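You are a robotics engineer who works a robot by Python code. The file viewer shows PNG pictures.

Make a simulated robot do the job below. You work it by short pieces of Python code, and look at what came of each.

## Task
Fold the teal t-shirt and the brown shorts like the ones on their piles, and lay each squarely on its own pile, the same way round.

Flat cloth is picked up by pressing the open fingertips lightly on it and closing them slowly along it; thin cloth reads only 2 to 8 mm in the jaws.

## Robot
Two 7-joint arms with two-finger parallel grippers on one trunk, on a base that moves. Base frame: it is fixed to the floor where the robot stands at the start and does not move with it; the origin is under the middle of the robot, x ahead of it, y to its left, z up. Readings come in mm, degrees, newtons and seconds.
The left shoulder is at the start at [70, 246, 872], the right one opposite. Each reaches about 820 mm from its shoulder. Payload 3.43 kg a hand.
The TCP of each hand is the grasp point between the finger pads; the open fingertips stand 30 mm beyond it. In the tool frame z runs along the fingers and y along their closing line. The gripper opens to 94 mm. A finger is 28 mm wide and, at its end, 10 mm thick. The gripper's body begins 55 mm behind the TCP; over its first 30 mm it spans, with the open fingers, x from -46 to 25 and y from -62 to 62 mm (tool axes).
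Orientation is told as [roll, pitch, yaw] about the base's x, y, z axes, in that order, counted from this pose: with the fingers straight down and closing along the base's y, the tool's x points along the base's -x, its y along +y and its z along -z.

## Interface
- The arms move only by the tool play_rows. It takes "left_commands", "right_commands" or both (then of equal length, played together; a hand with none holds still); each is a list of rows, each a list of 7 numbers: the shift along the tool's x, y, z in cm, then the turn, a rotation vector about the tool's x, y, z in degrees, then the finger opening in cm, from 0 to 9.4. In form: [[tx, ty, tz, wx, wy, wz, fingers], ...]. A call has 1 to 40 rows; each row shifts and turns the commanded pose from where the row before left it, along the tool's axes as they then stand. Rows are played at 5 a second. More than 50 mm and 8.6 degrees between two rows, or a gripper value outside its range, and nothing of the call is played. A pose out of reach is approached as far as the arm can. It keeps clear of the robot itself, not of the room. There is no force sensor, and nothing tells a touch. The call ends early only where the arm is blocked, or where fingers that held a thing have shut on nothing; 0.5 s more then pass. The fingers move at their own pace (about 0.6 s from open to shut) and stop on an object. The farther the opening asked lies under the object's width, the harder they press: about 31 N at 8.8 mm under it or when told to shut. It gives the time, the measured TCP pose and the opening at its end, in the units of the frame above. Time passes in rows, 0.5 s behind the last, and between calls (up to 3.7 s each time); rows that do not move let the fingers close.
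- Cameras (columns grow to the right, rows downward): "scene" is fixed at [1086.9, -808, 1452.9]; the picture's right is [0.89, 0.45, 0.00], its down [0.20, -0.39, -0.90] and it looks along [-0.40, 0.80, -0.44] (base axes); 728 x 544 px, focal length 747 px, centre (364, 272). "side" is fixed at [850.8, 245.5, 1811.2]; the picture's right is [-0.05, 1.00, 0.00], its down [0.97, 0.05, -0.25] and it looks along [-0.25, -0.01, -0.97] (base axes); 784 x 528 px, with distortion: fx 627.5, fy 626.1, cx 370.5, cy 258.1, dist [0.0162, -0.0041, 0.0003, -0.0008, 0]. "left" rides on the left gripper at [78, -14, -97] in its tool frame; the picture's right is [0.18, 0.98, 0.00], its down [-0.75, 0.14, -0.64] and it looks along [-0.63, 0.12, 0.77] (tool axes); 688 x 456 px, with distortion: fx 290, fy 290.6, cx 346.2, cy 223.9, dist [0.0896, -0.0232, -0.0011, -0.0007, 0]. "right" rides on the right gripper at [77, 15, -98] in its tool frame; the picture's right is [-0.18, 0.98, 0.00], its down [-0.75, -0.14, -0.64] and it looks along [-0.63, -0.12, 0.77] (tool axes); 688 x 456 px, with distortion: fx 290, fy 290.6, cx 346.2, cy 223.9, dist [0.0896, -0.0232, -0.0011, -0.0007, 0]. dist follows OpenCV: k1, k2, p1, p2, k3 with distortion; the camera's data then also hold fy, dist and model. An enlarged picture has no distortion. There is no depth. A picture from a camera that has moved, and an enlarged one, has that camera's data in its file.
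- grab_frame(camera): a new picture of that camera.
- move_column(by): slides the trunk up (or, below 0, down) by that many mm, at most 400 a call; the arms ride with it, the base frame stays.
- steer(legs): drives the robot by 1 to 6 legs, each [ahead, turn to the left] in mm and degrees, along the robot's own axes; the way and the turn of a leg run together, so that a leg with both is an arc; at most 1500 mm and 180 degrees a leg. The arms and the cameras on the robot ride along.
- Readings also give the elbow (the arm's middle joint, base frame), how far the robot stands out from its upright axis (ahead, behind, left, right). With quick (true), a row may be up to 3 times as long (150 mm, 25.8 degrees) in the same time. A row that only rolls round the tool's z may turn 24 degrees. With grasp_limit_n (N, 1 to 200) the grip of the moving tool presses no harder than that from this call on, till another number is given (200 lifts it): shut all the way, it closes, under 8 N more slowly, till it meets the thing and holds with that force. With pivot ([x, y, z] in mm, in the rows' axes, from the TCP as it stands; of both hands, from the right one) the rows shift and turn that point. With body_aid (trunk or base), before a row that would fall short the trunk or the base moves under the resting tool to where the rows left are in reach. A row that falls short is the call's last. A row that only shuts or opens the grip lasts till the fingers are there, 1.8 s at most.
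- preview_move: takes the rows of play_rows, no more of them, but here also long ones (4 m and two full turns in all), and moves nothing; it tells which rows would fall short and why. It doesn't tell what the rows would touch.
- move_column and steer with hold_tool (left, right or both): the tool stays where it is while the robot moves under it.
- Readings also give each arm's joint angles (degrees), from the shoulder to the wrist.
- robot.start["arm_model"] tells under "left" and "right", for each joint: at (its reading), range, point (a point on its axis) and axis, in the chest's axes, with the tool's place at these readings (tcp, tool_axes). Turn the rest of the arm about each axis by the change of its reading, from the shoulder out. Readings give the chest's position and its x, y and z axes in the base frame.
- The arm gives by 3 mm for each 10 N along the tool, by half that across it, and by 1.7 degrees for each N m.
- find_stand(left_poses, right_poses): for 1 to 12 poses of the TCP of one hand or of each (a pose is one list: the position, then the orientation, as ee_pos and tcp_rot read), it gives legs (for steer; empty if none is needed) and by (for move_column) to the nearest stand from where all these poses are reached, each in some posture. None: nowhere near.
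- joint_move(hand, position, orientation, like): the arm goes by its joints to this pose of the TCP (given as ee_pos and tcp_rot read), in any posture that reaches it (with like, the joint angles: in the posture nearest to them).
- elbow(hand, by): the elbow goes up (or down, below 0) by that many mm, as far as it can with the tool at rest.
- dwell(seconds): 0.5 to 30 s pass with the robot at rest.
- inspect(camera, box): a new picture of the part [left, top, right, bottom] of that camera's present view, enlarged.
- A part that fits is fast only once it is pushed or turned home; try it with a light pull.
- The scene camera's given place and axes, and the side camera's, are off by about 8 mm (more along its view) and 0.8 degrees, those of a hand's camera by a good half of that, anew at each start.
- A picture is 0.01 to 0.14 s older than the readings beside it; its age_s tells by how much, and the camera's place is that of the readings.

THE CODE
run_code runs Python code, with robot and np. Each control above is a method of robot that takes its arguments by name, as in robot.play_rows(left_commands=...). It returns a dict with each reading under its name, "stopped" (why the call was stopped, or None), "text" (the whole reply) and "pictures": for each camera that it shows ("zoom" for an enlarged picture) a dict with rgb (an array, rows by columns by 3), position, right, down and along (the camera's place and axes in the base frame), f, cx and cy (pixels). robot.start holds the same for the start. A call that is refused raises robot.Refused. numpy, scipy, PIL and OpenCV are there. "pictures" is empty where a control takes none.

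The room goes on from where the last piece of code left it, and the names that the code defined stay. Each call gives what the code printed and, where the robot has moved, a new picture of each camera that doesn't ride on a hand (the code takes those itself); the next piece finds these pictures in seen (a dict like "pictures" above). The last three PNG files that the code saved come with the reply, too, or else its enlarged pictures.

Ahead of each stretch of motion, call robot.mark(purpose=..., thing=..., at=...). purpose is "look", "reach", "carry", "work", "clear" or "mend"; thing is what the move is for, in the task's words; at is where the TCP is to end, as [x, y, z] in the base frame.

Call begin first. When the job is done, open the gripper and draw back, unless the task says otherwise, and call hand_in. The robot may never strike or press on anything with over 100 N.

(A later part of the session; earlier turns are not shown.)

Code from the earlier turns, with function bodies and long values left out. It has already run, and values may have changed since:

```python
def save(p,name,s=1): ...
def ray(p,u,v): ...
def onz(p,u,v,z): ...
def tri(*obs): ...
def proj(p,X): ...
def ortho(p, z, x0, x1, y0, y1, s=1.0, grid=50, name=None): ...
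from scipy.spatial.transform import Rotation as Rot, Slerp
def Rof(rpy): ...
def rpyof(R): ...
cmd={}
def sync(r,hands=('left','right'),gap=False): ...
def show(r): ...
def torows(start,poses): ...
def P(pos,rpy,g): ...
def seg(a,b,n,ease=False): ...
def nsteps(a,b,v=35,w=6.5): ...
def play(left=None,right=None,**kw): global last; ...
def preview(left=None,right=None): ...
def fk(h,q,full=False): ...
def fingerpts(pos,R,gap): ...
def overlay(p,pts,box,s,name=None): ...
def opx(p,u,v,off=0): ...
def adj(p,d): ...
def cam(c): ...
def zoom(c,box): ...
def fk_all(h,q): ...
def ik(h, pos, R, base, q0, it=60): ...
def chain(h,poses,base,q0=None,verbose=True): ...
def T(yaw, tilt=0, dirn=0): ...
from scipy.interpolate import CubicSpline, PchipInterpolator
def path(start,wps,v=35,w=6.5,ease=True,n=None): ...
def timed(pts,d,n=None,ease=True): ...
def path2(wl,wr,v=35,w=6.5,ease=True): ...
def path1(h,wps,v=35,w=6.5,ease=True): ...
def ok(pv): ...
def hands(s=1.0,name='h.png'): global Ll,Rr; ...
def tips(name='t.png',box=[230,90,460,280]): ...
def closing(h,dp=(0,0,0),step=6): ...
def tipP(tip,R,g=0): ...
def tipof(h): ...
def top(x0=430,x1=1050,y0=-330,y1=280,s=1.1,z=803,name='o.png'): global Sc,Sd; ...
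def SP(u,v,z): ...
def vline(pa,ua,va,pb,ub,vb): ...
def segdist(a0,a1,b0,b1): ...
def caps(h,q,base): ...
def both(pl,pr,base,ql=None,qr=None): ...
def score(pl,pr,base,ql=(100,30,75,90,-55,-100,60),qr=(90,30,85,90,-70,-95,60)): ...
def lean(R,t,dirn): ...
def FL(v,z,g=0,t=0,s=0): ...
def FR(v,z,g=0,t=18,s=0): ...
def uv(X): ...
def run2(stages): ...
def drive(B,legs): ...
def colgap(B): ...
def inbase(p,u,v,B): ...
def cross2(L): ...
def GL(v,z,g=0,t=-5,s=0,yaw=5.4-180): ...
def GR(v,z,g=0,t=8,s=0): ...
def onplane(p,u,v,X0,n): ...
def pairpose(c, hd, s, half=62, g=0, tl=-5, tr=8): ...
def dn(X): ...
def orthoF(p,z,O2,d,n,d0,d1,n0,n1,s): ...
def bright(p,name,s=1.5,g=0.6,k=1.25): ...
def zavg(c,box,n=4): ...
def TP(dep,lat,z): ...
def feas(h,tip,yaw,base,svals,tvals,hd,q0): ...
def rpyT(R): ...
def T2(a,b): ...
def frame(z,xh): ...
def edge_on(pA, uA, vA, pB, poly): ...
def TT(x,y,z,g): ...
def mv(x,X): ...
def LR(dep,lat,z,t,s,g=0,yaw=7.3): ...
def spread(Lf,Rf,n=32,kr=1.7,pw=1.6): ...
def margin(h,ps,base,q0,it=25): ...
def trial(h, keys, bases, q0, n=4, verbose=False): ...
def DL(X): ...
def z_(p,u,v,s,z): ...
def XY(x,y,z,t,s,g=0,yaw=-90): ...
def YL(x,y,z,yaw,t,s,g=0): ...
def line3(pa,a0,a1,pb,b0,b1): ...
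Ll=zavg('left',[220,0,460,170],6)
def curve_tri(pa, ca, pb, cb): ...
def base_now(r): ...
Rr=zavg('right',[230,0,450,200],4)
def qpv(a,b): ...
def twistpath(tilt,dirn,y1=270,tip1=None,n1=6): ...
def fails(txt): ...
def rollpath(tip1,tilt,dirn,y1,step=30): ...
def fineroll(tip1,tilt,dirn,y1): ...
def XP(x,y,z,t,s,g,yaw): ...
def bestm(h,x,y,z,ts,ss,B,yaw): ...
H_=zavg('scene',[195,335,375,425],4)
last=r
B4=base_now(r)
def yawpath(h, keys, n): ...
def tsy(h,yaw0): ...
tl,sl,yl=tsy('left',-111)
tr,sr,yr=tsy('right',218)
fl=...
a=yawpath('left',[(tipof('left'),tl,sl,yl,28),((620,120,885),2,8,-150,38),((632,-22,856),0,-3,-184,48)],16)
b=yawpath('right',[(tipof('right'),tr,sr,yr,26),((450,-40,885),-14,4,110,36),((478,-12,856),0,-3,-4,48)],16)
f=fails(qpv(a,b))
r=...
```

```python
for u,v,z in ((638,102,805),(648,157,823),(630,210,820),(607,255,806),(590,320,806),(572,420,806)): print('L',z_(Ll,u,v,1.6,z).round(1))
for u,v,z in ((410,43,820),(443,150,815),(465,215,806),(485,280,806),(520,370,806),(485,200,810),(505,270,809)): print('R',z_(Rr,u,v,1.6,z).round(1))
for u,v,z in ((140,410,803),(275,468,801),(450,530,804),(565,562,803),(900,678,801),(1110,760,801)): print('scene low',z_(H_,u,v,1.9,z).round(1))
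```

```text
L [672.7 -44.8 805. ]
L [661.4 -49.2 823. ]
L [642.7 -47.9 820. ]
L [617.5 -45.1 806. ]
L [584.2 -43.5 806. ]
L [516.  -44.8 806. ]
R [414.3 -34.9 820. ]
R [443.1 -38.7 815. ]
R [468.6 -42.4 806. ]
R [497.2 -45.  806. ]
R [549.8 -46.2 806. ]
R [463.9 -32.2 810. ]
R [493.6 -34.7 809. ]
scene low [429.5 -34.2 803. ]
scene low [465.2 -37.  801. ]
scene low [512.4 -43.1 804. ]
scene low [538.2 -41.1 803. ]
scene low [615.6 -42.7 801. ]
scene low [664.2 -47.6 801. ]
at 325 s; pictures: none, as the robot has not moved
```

```python
def edgepinch(pin,hd_in,yaw,g0,gend,th0,th1,zout,t=0,step=6):
    # pin: (x,y) of the inner finger's face, which stays put; the outer finger's lowest point stays at zout
    d=np.array([np.cos(np.radians(hd_in)),np.sin(np.radians(hd_in)),0]);out=[]
    gs=[g0]+list(np.arange(g0-step,gend+6,-step))+[gend,gend]
    for i,g in enumerate(gs):
        th=th0+(th1-th0)*((g0-g)/(g0-gend))**1.5;R=lean(T(yaw,t,hd_in-90),th,hd_in);c_,s_=np.cos(np.radians(th)),np.sin(np.radians(th))
        tip=np.r_[pin,0]-d*c_*g/2;tip[2]=zout+(g/2+10)*s_
        out.append(tipP(tip,R,g if i<len(gs)-2 else 0))
    return out
keep=dict(cmd)
pl=edgepinch((633,-8),87,-183,45,6,3,7,799.3);pr=edgepinch((479,-3),87,-3,45,6,3,7,799.3)
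d1,d2=path2([pl[0]],[pr[0]],18)
cmd['left'],cmd['right']=pl[-1],pr[-1]
u1,u2=path2([XP(633,-6,842,0,-4,0,-183)],[XP(479,-1,842,0,-6,0,-3)],18)
cmd.update(keep)
A=d1+pl[1:]+u1;Bb=d2+pr[1:]+u2
for p in pl: print((p[0]+30*p[1][:,2]).round(1),p[2])
f=fails(qpv(A,Bb));print(f)
if not f:
    r=play(A,Bb)
    tips();H_=zavg('scene',[195,315,385,425],3);bright(H_,'z2.png',1.9,0.5,1.5)
```

```text
[631.8 -30.4 801. ] 45
[632.  -27.4 801. ] 39
[632.1 -24.4 801. ] 33
[632.3 -21.4 801. ] 27
[632.5 -18.4 801.1] 21
[632.6 -15.5 801. ] 15
[632.8 -11.  800.9] 0
[632.8 -11.  800.9] 0
[]
t 329.6 stopped None base [203.0, 134.9, -9.9] chest [205.0, 134.7, 1222.6]
  left [633.1, -8.0, 872.1] [-4.0, -0.2, 177.0] gap 7.2 q [100.2, -9.0, 49.9, 77.5, -49.1, -66.8, -79.5] el [582.0, 250.0, 1254.0]
  right [479.5, -4.2, 871.6] [6.0, 0.4, -3.2] gap 5.0 q [126.9, -1.6, 26.9, 131.7, -96.0, -16.9, 115.9] el [478.0, -142.0, 1375.0]
  err {'left': array([0.1, 0.1, 0.2]), 'right': array([ 0.5, -0.1, -0.2])}
at 330 s; pictures: scene, side, t.png, z2.png
```

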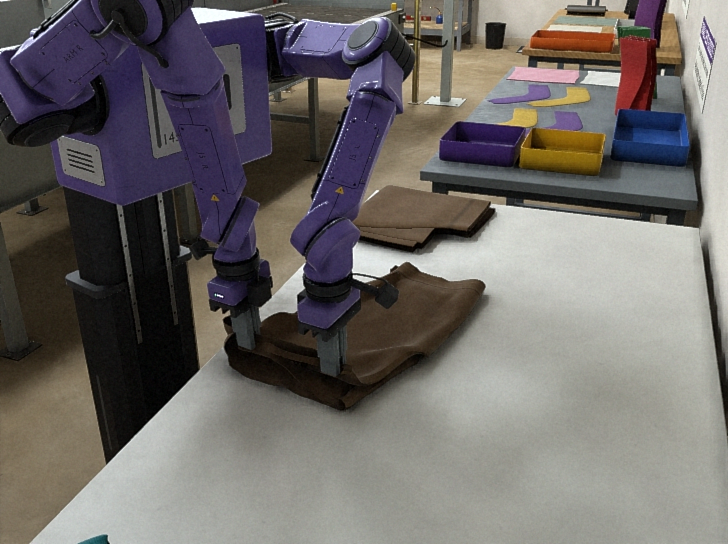

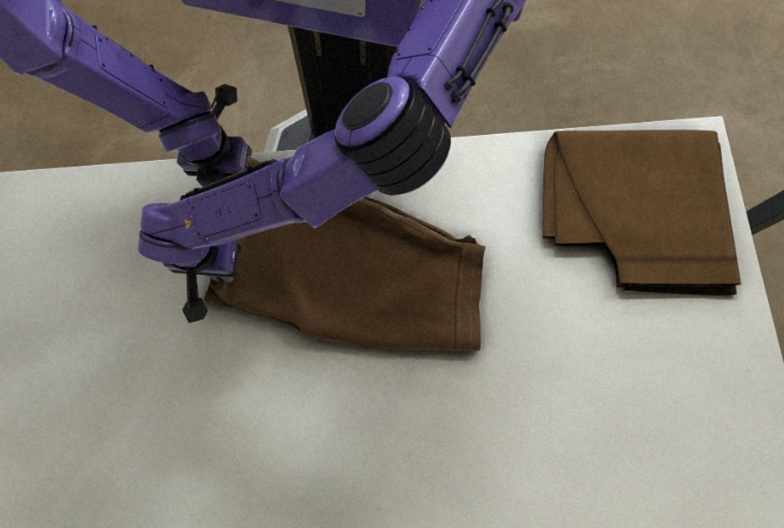

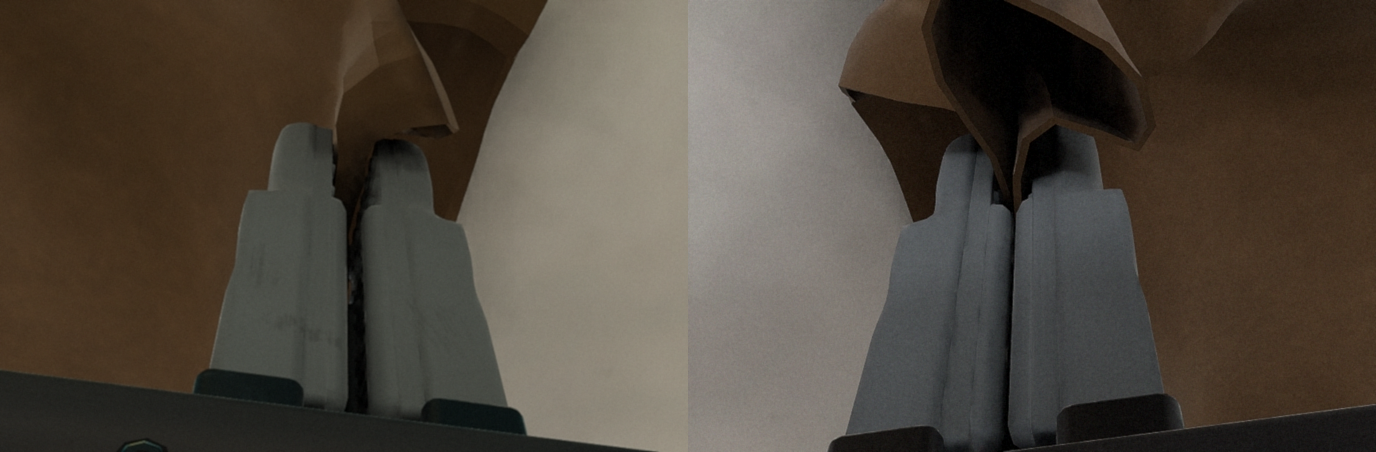

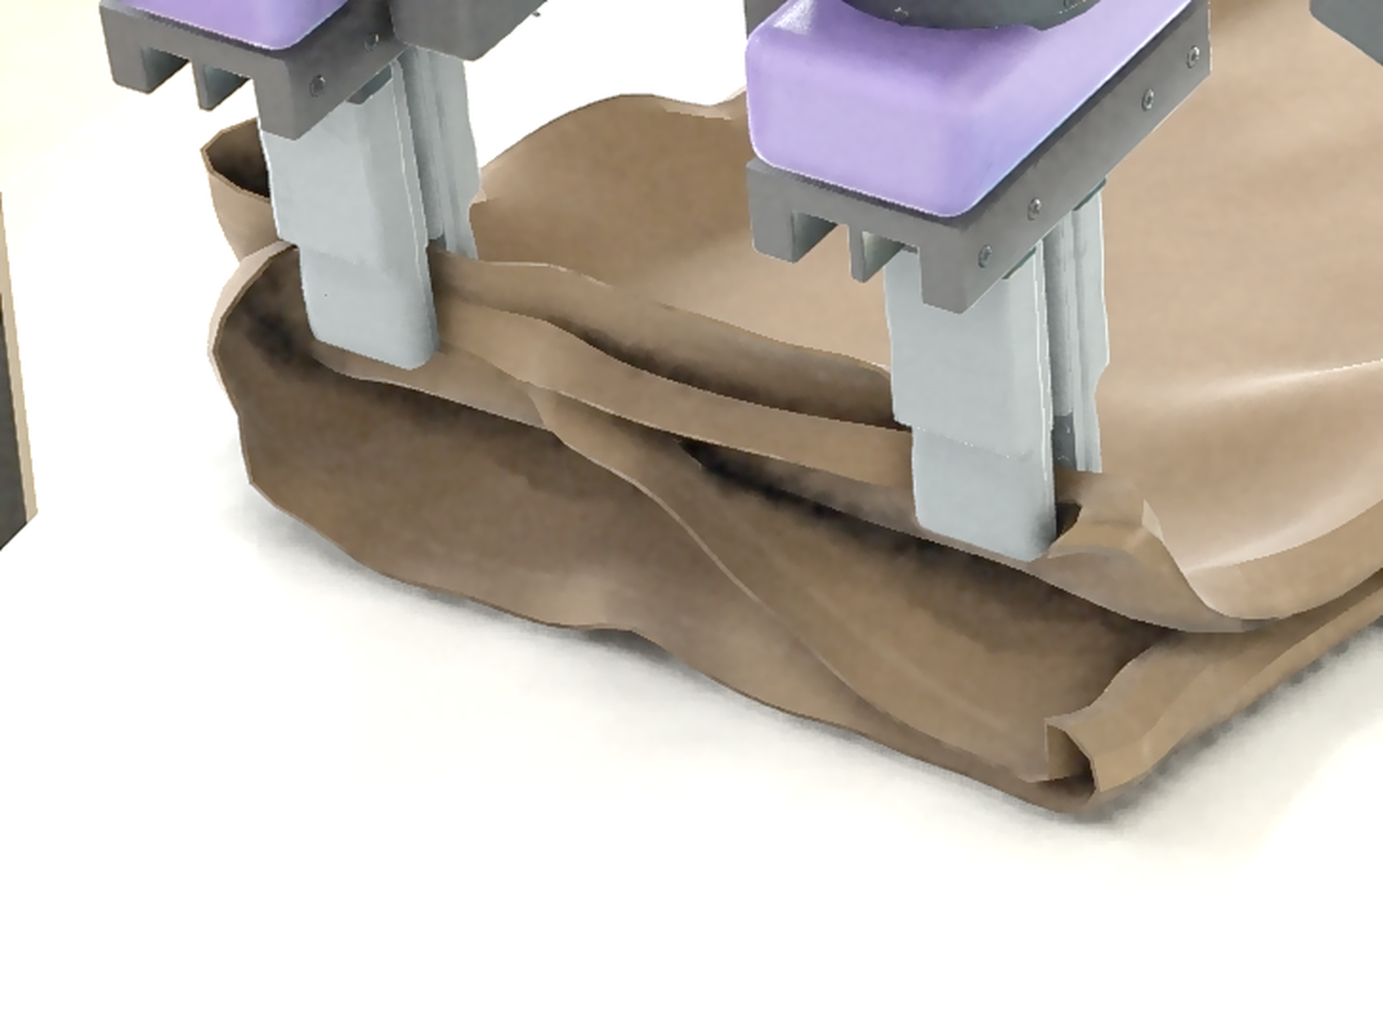

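```python
def pinchpose(pin,hd_in,yaw,g,rel,zout,t=0,gcmd=None,thmax=17):
    d=np.array([np.cos(np.radians(hd_in)),np.sin(np.radians(hd_in)),0])
    th=min(thmax,np.degrees(np.arcsin(min(0.9,rel/(g+10)))));R=lean(T(yaw,t,hd_in-90),th,hd_in);c_,s_=np.cos(np.radians(th)),np.sin(np.radians(th))
    tip=np.r_[pin,0]-d*c_*g/2;tip[2]=zout+(g/2+10)*s_
    return tipP(tip,R,g if gcmd is None else gcmd)
def sweep(pin,hd_in,yaw,g0,gend,rel,zout,t=0,step=5,thmax=17):
    return [pinchpose(pin,hd_in,yaw,g,rel,zout,t,None,thmax) for g in np.arange(g0,gend+5,-step)]+[pinchpose(pin,hd_in,yaw,gend,rel,zout,t,0,thmax)]*2
keep=dict(cmd)
pinL,pinR=(640,-8),(479,-3)
def reopen(pin,yaw):
    return [pinchpose(pin,87,yaw,7,1.8,822,0,0),pinchpose(pin,87,yaw,7,1.8,807,0,0),pinchpose(pin,87,yaw,22,3.2,806),pinchpose(pin,87,yaw,38,4.8,805),pinchpose(pin,87,yaw,50,5.6,803),pinchpose(pin,87,yaw,50,5.6,798)]
A=reopen((634,-8),-183)[:4]+reopen(pinL,-183)[4:]+[pinchpose(pinL,87,-183,50,5.6,796.5)];Bb=reopen(pinR,-3)+[pinchpose(pinR,87,-3,50,5.6,796.5)]
f=fails(qpv(A+sweep(pinL,87,-183,50,8,5.6,796.5),Bb+sweep(pinR,87,-3,50,8,5.6,796.5)));print(f)
if not f:
    robot.mark(purpose='mend',thing='brown shorts',at=Bb[-1][0].tolist())
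    r=play(A,Bb)
    tips(box=[200,60,500,290]);H_=zavg('scene',[195,315,385,425],3);bright(H_,'z2.png',1.9,0.5,1.5)
```

```text
[]
t 331.6 stopped None base [203.0, 134.9, -9.9] chest [203.6, 135.7, 1222.8]
  left [638.2, -35.5, 832.9] [-5.1, 0.1, 177.0] gap 50.0 q [91.5, -16.7, 47.5, 62.6, -47.7, -68.9, -82.8] el [566.0, 216.0, 1210.0]
  right [477.6, -30.2, 832.9] [5.0, -0.1, -3.0] gap 50.4 q [117.3, 4.2, 23.3, 128.7, -111.0, -22.7, 124.2] el [495.0, -176.0, 1331.0]
  err {'left': array([-0.4,  0.2,  3.3]), 'right': array([0. , 0.5, 3.3])}
at 332 s; pictures: scene, side, t.png, z2.png
```

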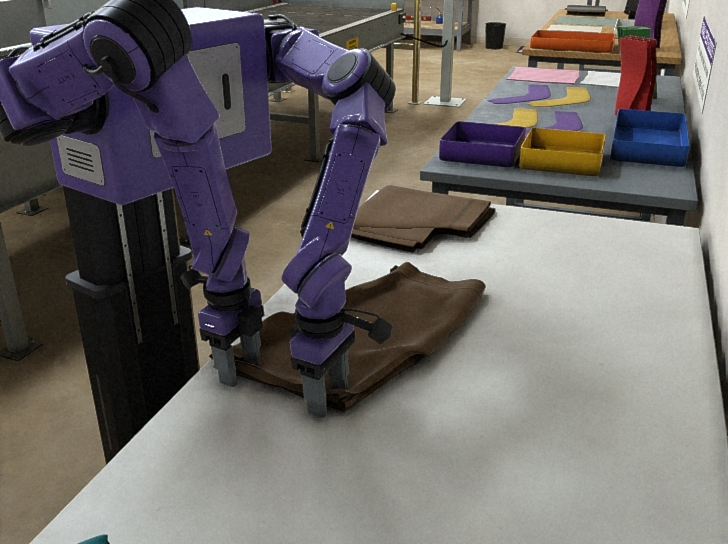

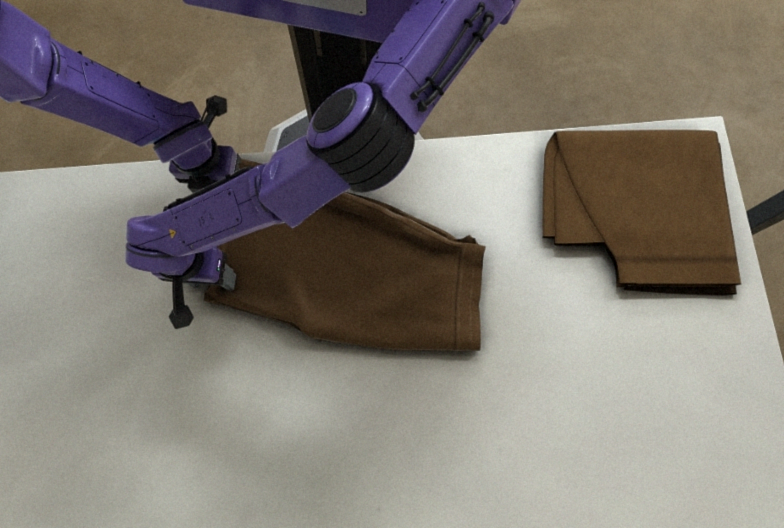

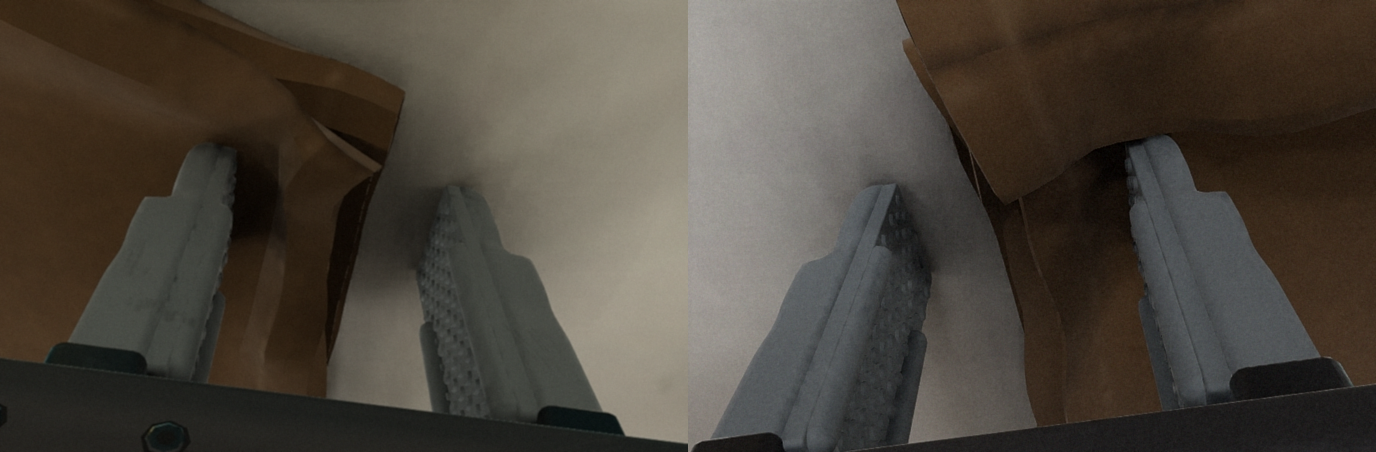

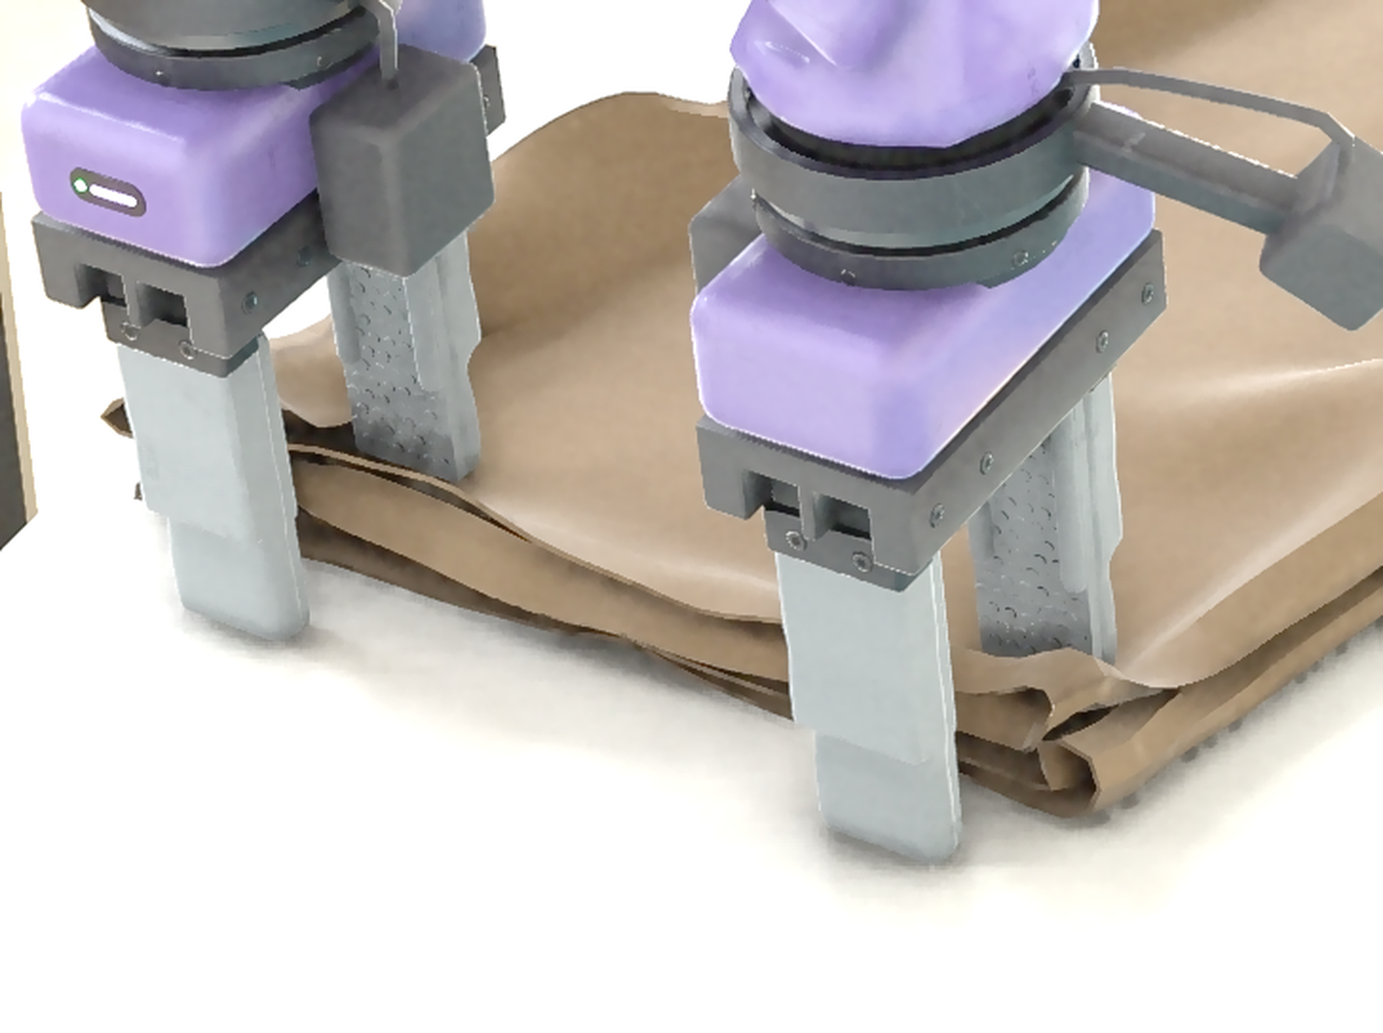

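```python
keep=dict(cmd)
A=sweep(pinL,87,-183,45,9,5.2,796.8,thmax=15);Bb=sweep(pinR,87,-3,45,9,5.2,796.8,thmax=15)
cmd['left'],cmd['right']=A[-1],Bb[-1]
u1,u2=path2([XP(640,-6,845,0,-6,0,-183)],[XP(479,-1,845,0,-10,0,-3)],18)
cmd.update(keep)
f=fails(qpv(A+u1,Bb+u2));print(f)
if not f:
    r=play(A+u1,Bb+u2)
    tips();H_=zavg('scene',[195,315,385,425],3);bright(H_,'z2.png',1.9,0.5,1.5)
```

```text
[]
t 334.8 stopped None base [203.0, 134.9, -9.9] chest [205.0, 134.6, 1221.9]
  left [640.2, -8.8, 874.6] [-5.9, -0.4, 176.8] gap 5.0 q [95.0, -6.7, 56.1, 74.4, -53.0, -76.2, -76.5] el [587.0, 258.0, 1231.0]
  right [479.2, -6.2, 874.9] [10.2, 0.5, -2.9] gap 5.8 q [127.7, 0.6, 24.7, 133.0, -106.8, -11.7, 120.9] el [474.0, -153.0, 1378.0]
  err {'left': array([ 0.2,  0.3, -0.2]), 'right': array([0.2, 0. , 0.4])}
at 335 s; pictures: scene, side, t.png, z2.png
```

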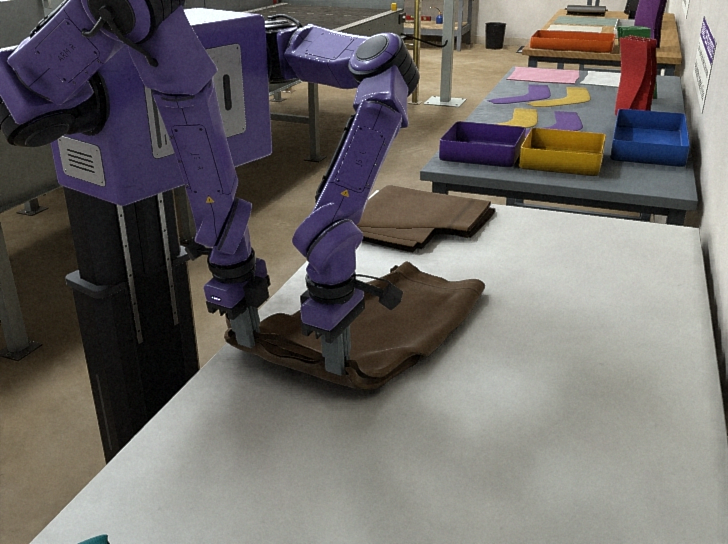

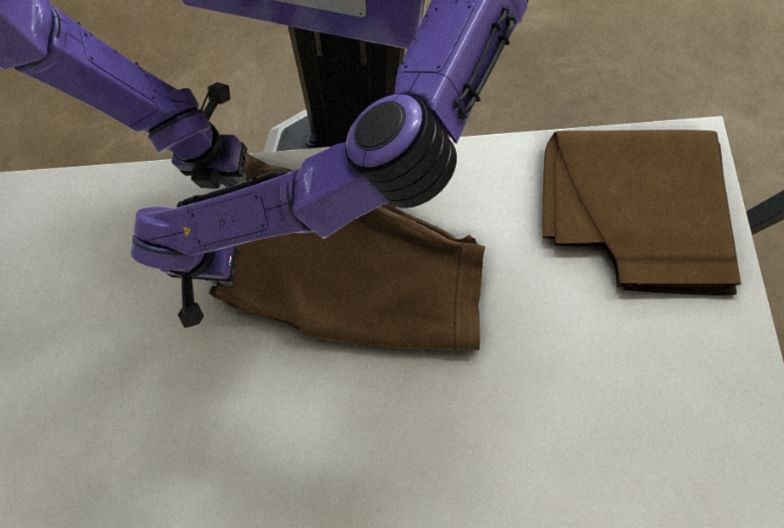

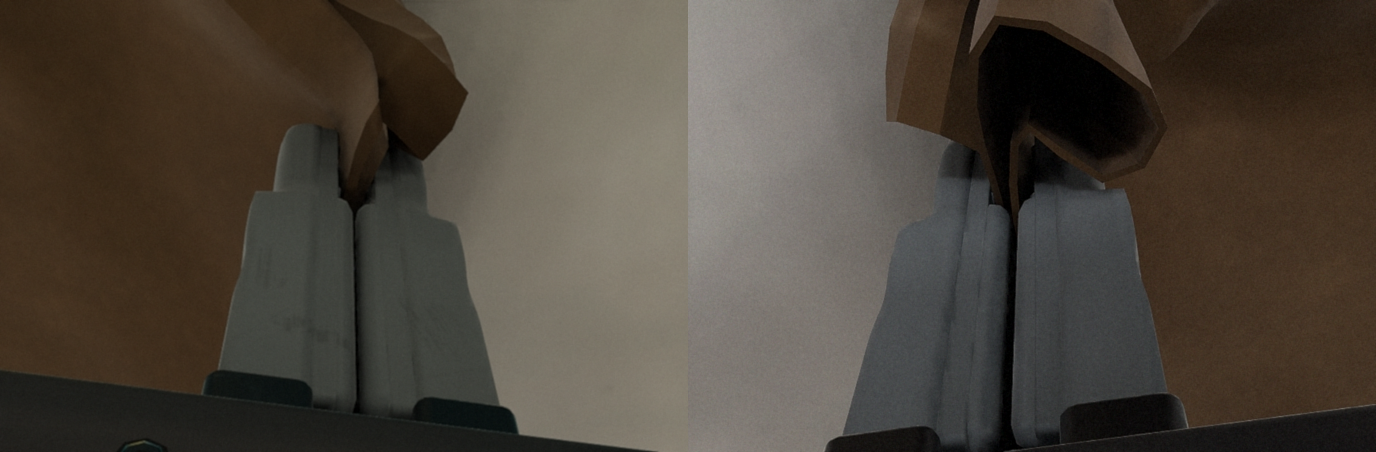

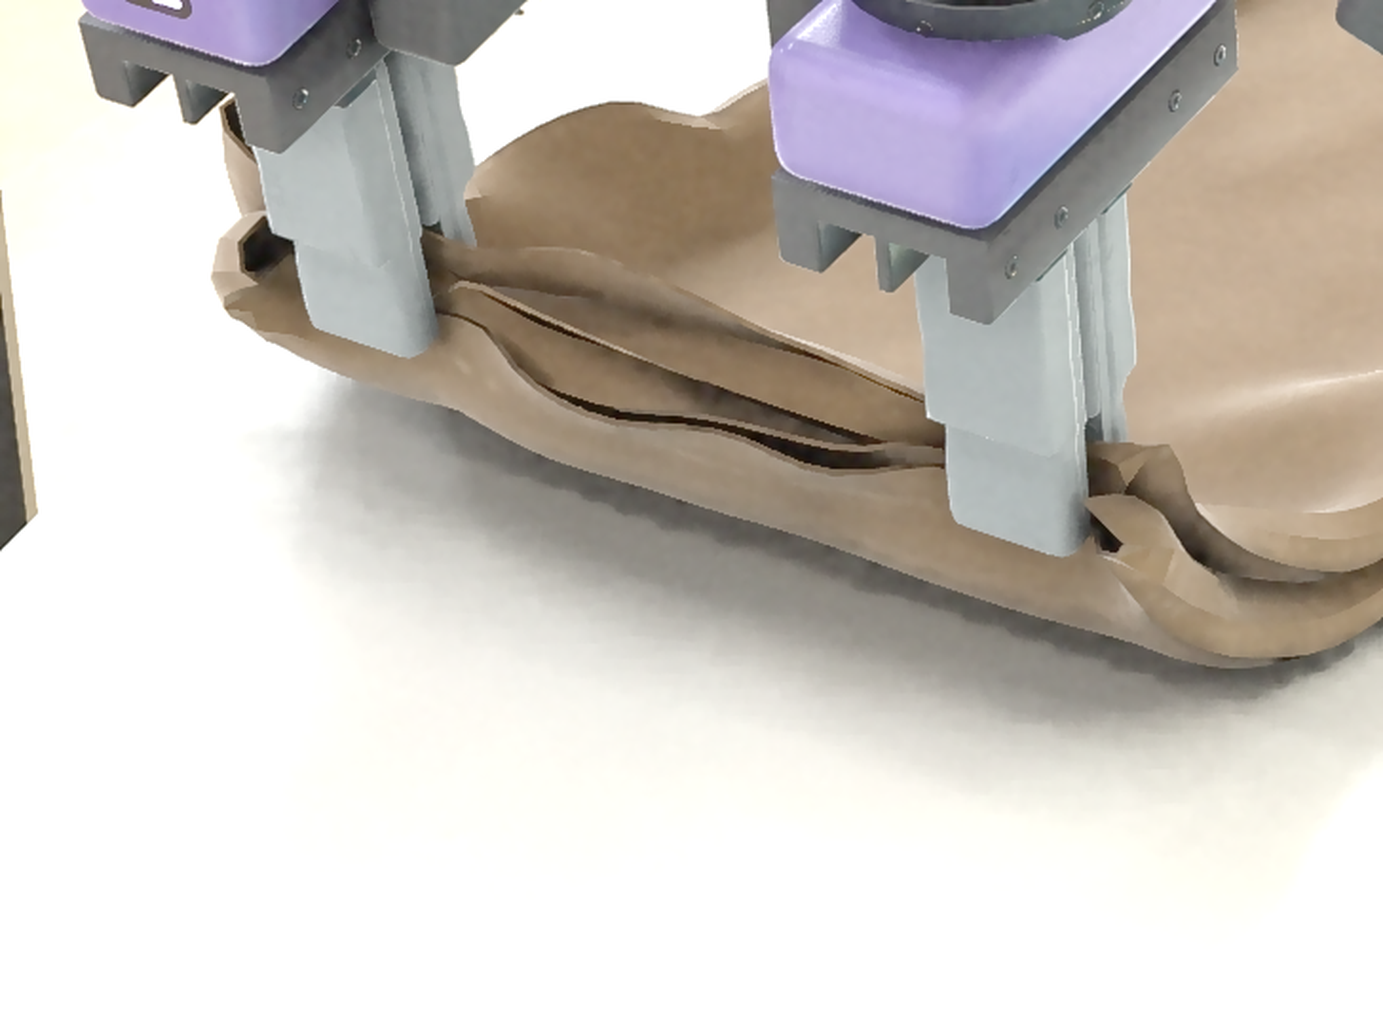

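```python
sel=None
for s_end,t_ in ((-12,-2),(-18,-2),(-25,-2),(-25,0),(-32,-2)):
    wl=[XP(642,25,895,2,2,0,-183),XP(645,90,938,4,10,0,-183),XP(648,170,948,5,15,0,-183),XP(651,255,908,5,20,0,-183),XP(653,308,830,5,22,0,-183)]
    wr=[XP(481,30,895,t_/2,-8,0,-3),XP(484,95,938,t_,-7,0,-3),XP(487,175,948,t_,s_end*.65,0,-3),XP(490,260,908,t_,s_end*.9,0,-3),XP(492,313,830,t_,s_end,0,-3)]
    a,b=path2(wl,wr,28);f=fails(qpv(a,b));print(s_end,t_,len(a),f)
    if not f: sel=(a,b,s_end,t_);break
if sel:
    robot.mark(purpose='work',thing='brown shorts',at=b[-1][0].tolist())
    r=play(a,b)
    hands();Z2=zavg('scene',[270,230,520,390],3);bright(Z2,'z2.png',1.8,0.5,1.5)
```

```text
-12 -2 18 []
t 340.7 stopped None base [203.0, 134.9, -9.9] chest [204.7, 135.0, 1223.3]
  left [650.6, 320.2, 857.1] [21.8, 6.0, 179.0] gap 4.7 q [102.9, 72.4, 40.9, 118.8, -84.4, -40.7, -119.9] el [470.0, 612.0, 1225.0]
  right [493.0, 307.0, 859.4] [11.7, 2.7, -2.7] gap 5.8 q [69.5, -15.7, 74.2, 84.0, -85.3, -78.7, 119.2] el [496.0, -59.0, 1121.0]
  err {'left': array([ 0.2,  1. , -0.6]), 'right': array([-0. ,  0.2,  0.1])}
at 341 s; pictures: scene, side, h.png, z2.png
```

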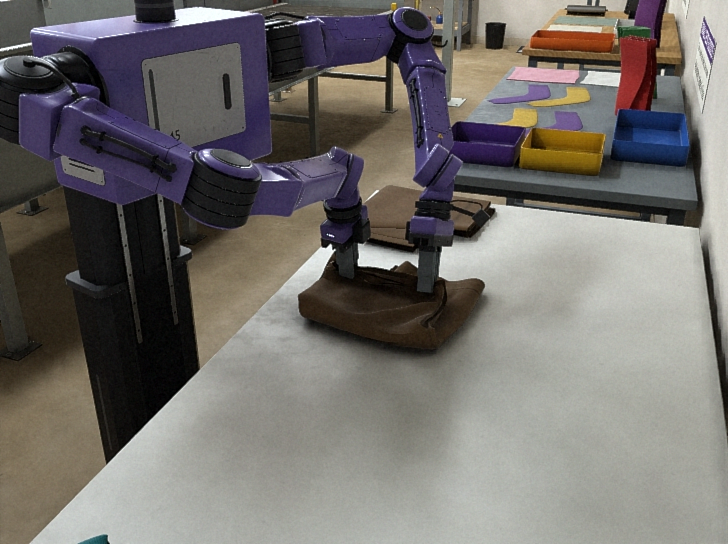

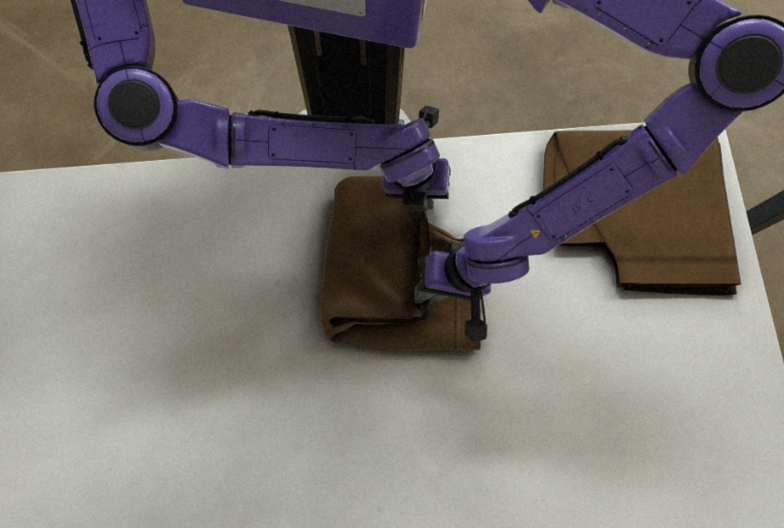

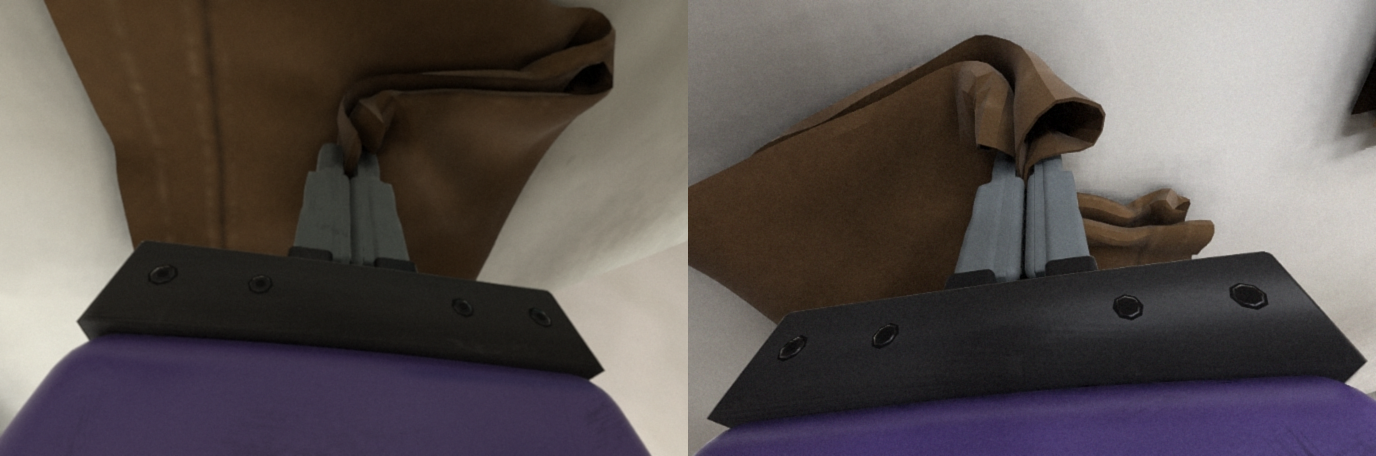

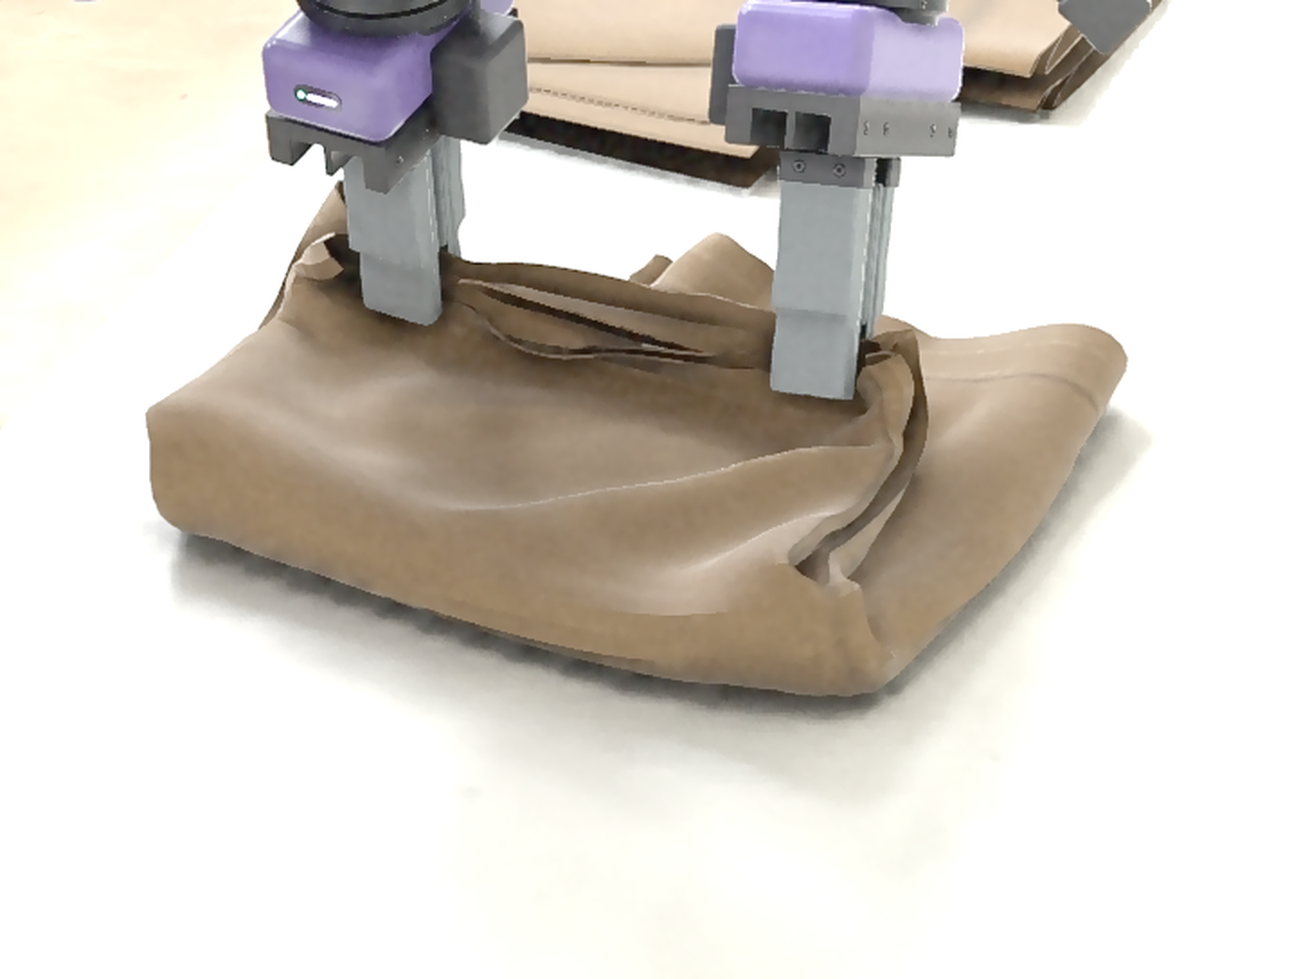

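```python
oL=[XP(653,309,824,5,20,0,-183),XP(653,314,824,5,18,14,-183),XP(653,320,824,4,15,26,-183),XP(653,332,823,4,12,26,-183),XP(654,346,823,4,10,26,-183),XP(654,360,826,4,10,26,-183),XP(655,364,848,4,10,28,-183)]
oR=[XP(492,314,824,-2,-13,0,-3),XP(492,319,825,-2,-15,14,-3),XP(492,325,827,-2,-17,26,-3),XP(493,337,826,-2,-20,26,-3),XP(493,350,826,-2,-23,26,-3),XP(494,362,830,-2,-26,26,-3),XP(496,362,852,-2,-27,28,-3)]
keep=dict(cmd);cmd['left'],cmd['right']=oL[-1],oR[-1]
a2,b2=path2([XP(665,300,885,3,5,40,-183),XP(678,190,885,0,-5,58,-183)],[XP(500,300,885,-2,-20,40,-3),XP(505,198,885,0,-8,58,-3)],36)
cmd.update(keep)
f=fails(qpv(oL+a2,oR+b2));print(f)
if not f:
    robot.mark(purpose='clear',thing='brown shorts',at=oR[-1][0].tolist())
    r=play(oL,oR)
    hands();Z2=zavg('scene',[270,230,520,390],3);bright(Z2,'z2.png',1.8,0.5,1.5)
    Z1=zavg('side',[300,160,510,370],3);bright(Z1,'z1.png',1.7,0.5,1.5)
```

```text
[]
t 342.9 stopped None base [203.0, 134.9, -9.9] chest [205.1, 135.4, 1222.1]
  left [653.0, 369.8, 877.1] [9.8, 4.3, 177.9] gap 28.8 q [110.6, 76.9, 39.1, 120.8, -83.5, -59.7, -113.1] el [450.0, 624.0, 1230.0]
  right [497.1, 348.7, 878.5] [26.8, 3.1, -1.8] gap 28.8 q [65.5, -13.5, 78.0, 85.1, -94.8, -65.2, 112.6] el [491.0, -69.0, 1103.0]
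  err {'left': array([ 0.1,  0.6, -0.4]), 'right': array([ 0.1,  0.3, -0.2])}
at 343 s; pictures: scene, side, h.png, z2.png, z1.png
```

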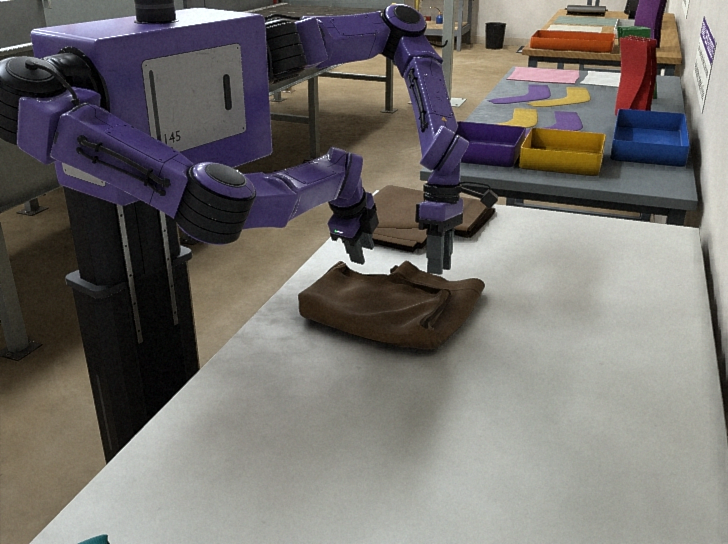

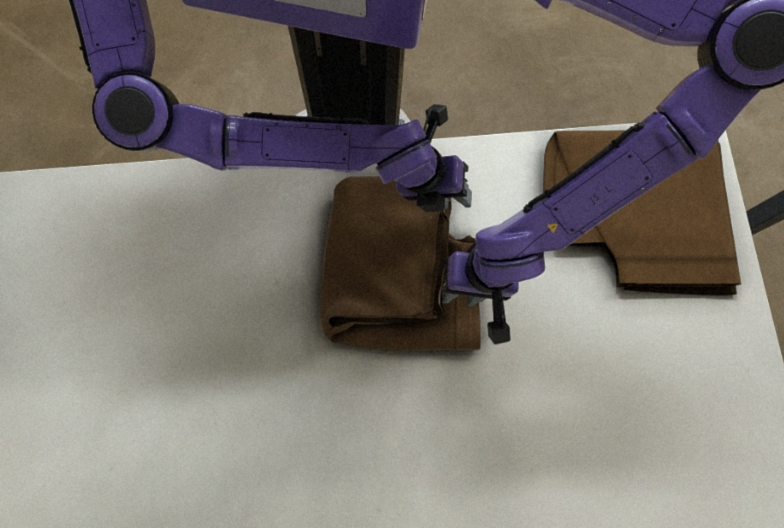

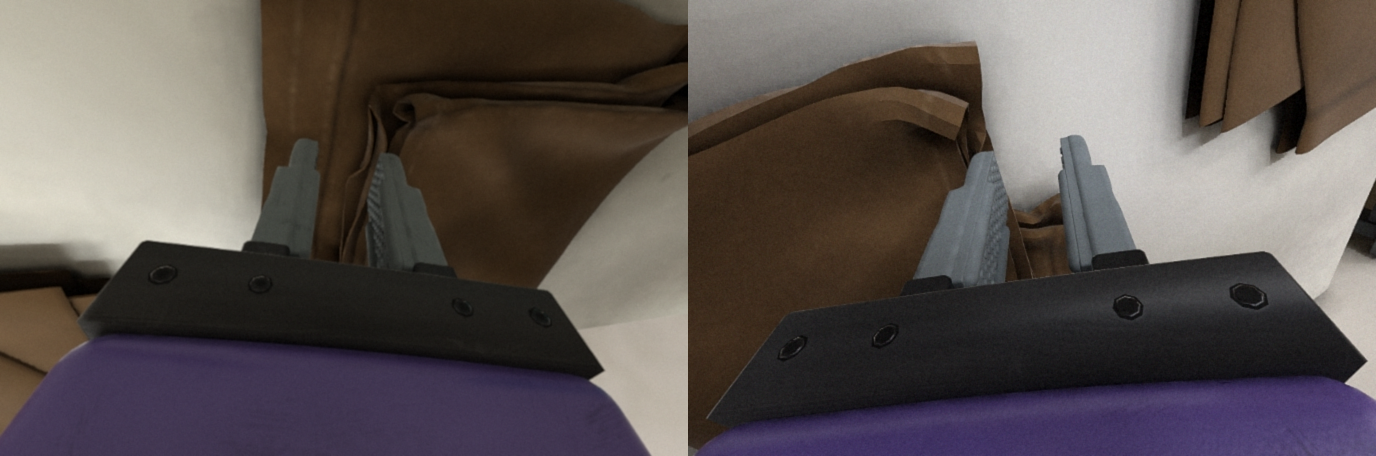

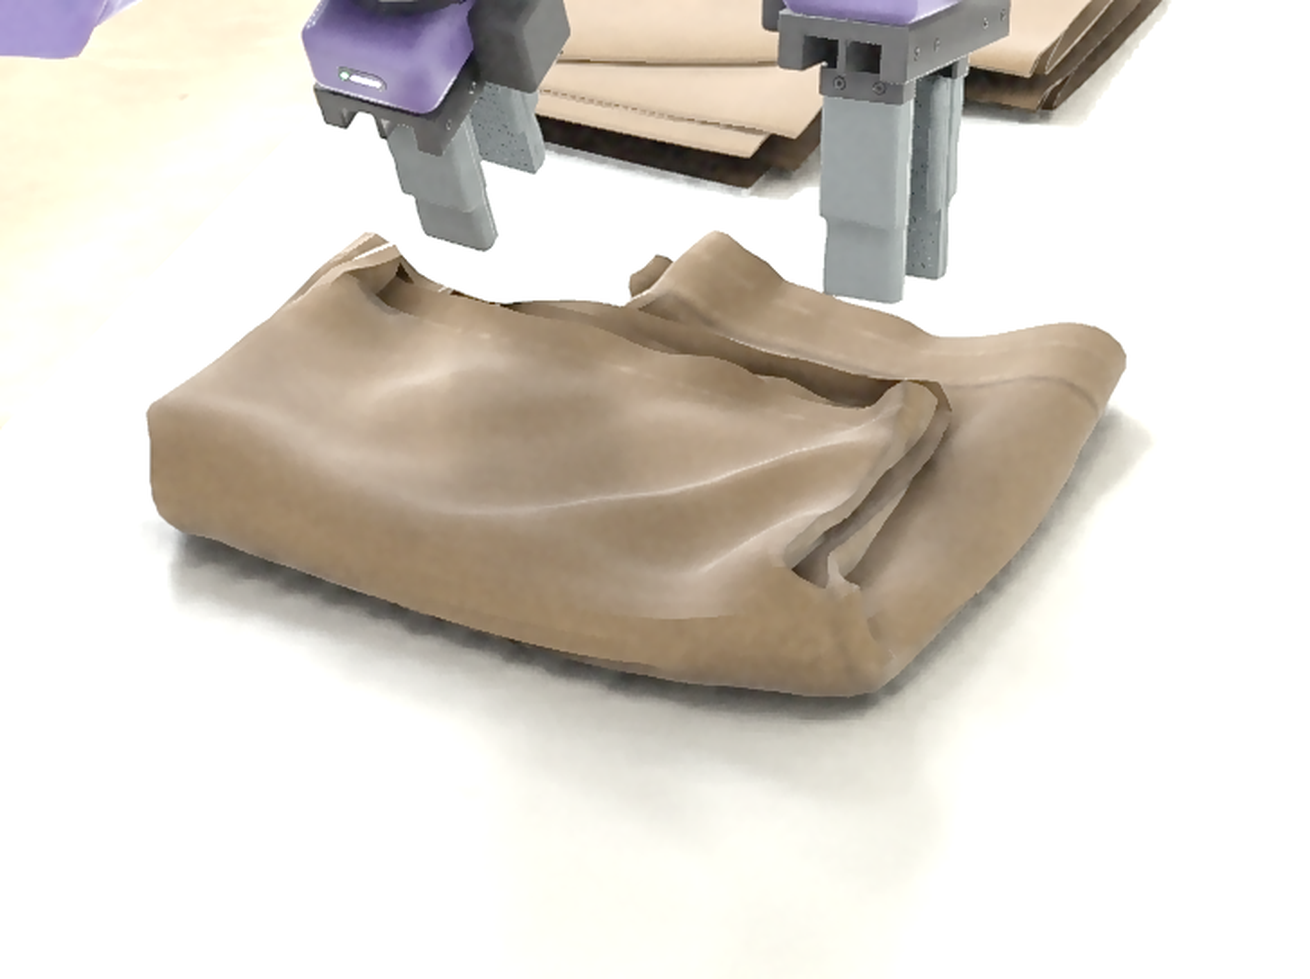

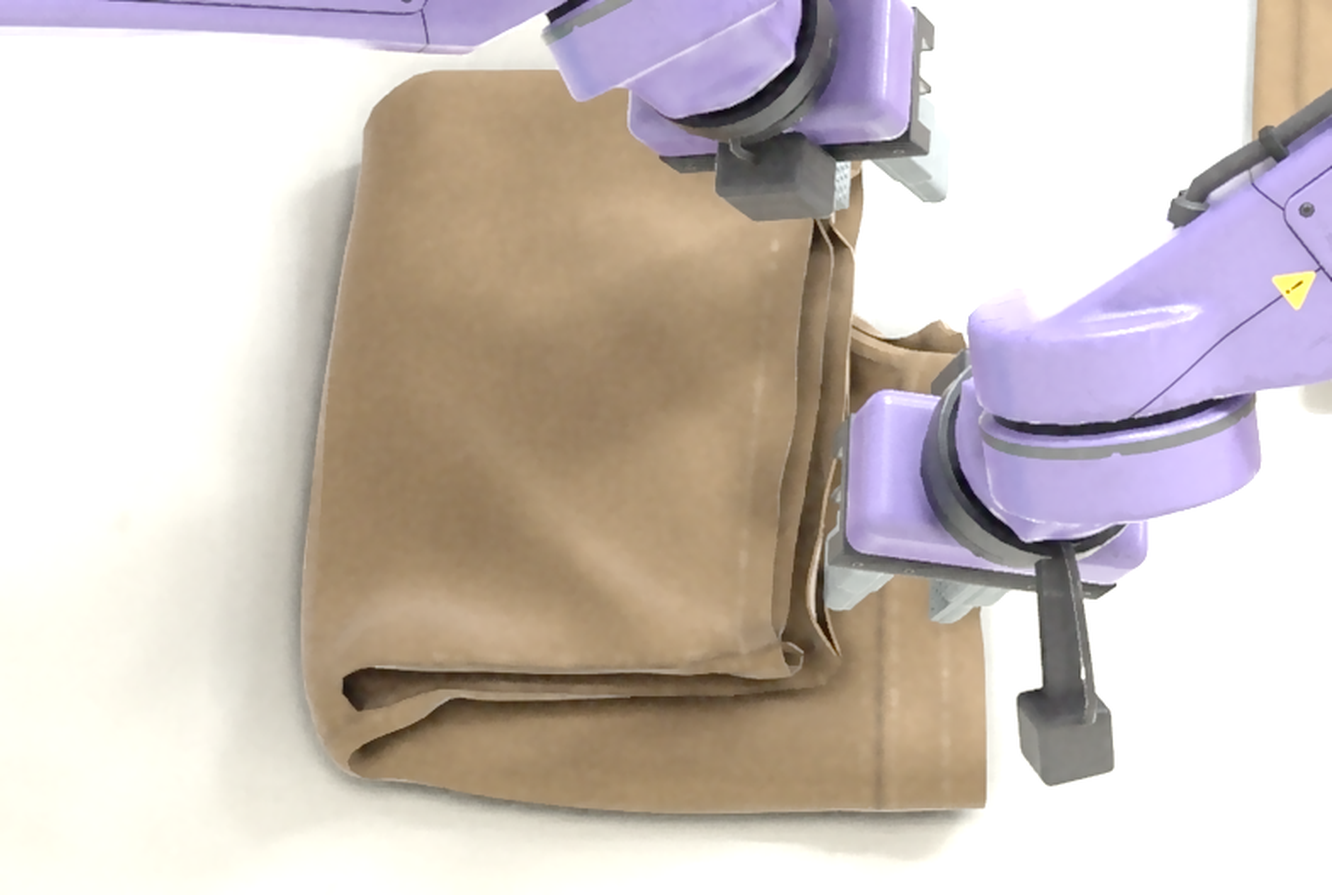

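```python
for nm,u,v,z in (('fold',365,130,825),('fold',340,290,822),('fold',318,440,820),('fold',302,620,820),('fold',310,720,820),('seam',500,70,825),('centre',600,812,812),('centre',985,806,812),('waist',985,640,806),('hem top',797,380,815),('hem low',848,400,808),('hem low',850,250,803)): print(nm,z_(Z1,u,v,1.7,z).round())
Sc=cam('scene');save(Sc,'sc.png',1.8)
for nm,u,v,z in (('conveyor foot',15,350,0),('foot2',190,238,0),('foot3',313,156,0),('table2 corner',421,170,800),('table2 corner',421,170,750),('bin',440,160,800),('table corner',378,190,800)): print(nm,onz(Sc,u,v,z).round())
print(last['stands out'])
```

```text
fold [479. 159. 825.]
fold [544. 153. 822.]
fold [604. 148. 820.]
fold [674. 147. 820.]
fold [712. 152. 820.]
seam [451. 211. 825.]
centre [740. 262. 812.]
centre [732. 405. 812.]
waist [668. 406. 806.]
hem top [571. 332. 815.]
hem low [576. 352. 808.]
hem low [513. 353. 803.]
conveyor foot [-1102.   695.     0.]
foot2 [-1182.  1807.     0.]
foot3 [-1317.  3240.     0.]
table2 corner [ 341. 1031.  800.]
table2 corner [ 284. 1172.  750.]
bin [ 355. 1140.  800.]
table corner [305. 830. 800.]
[490.0, 270.0, 600.0, 310.0]
at 343 s; pictures: sc.png
```

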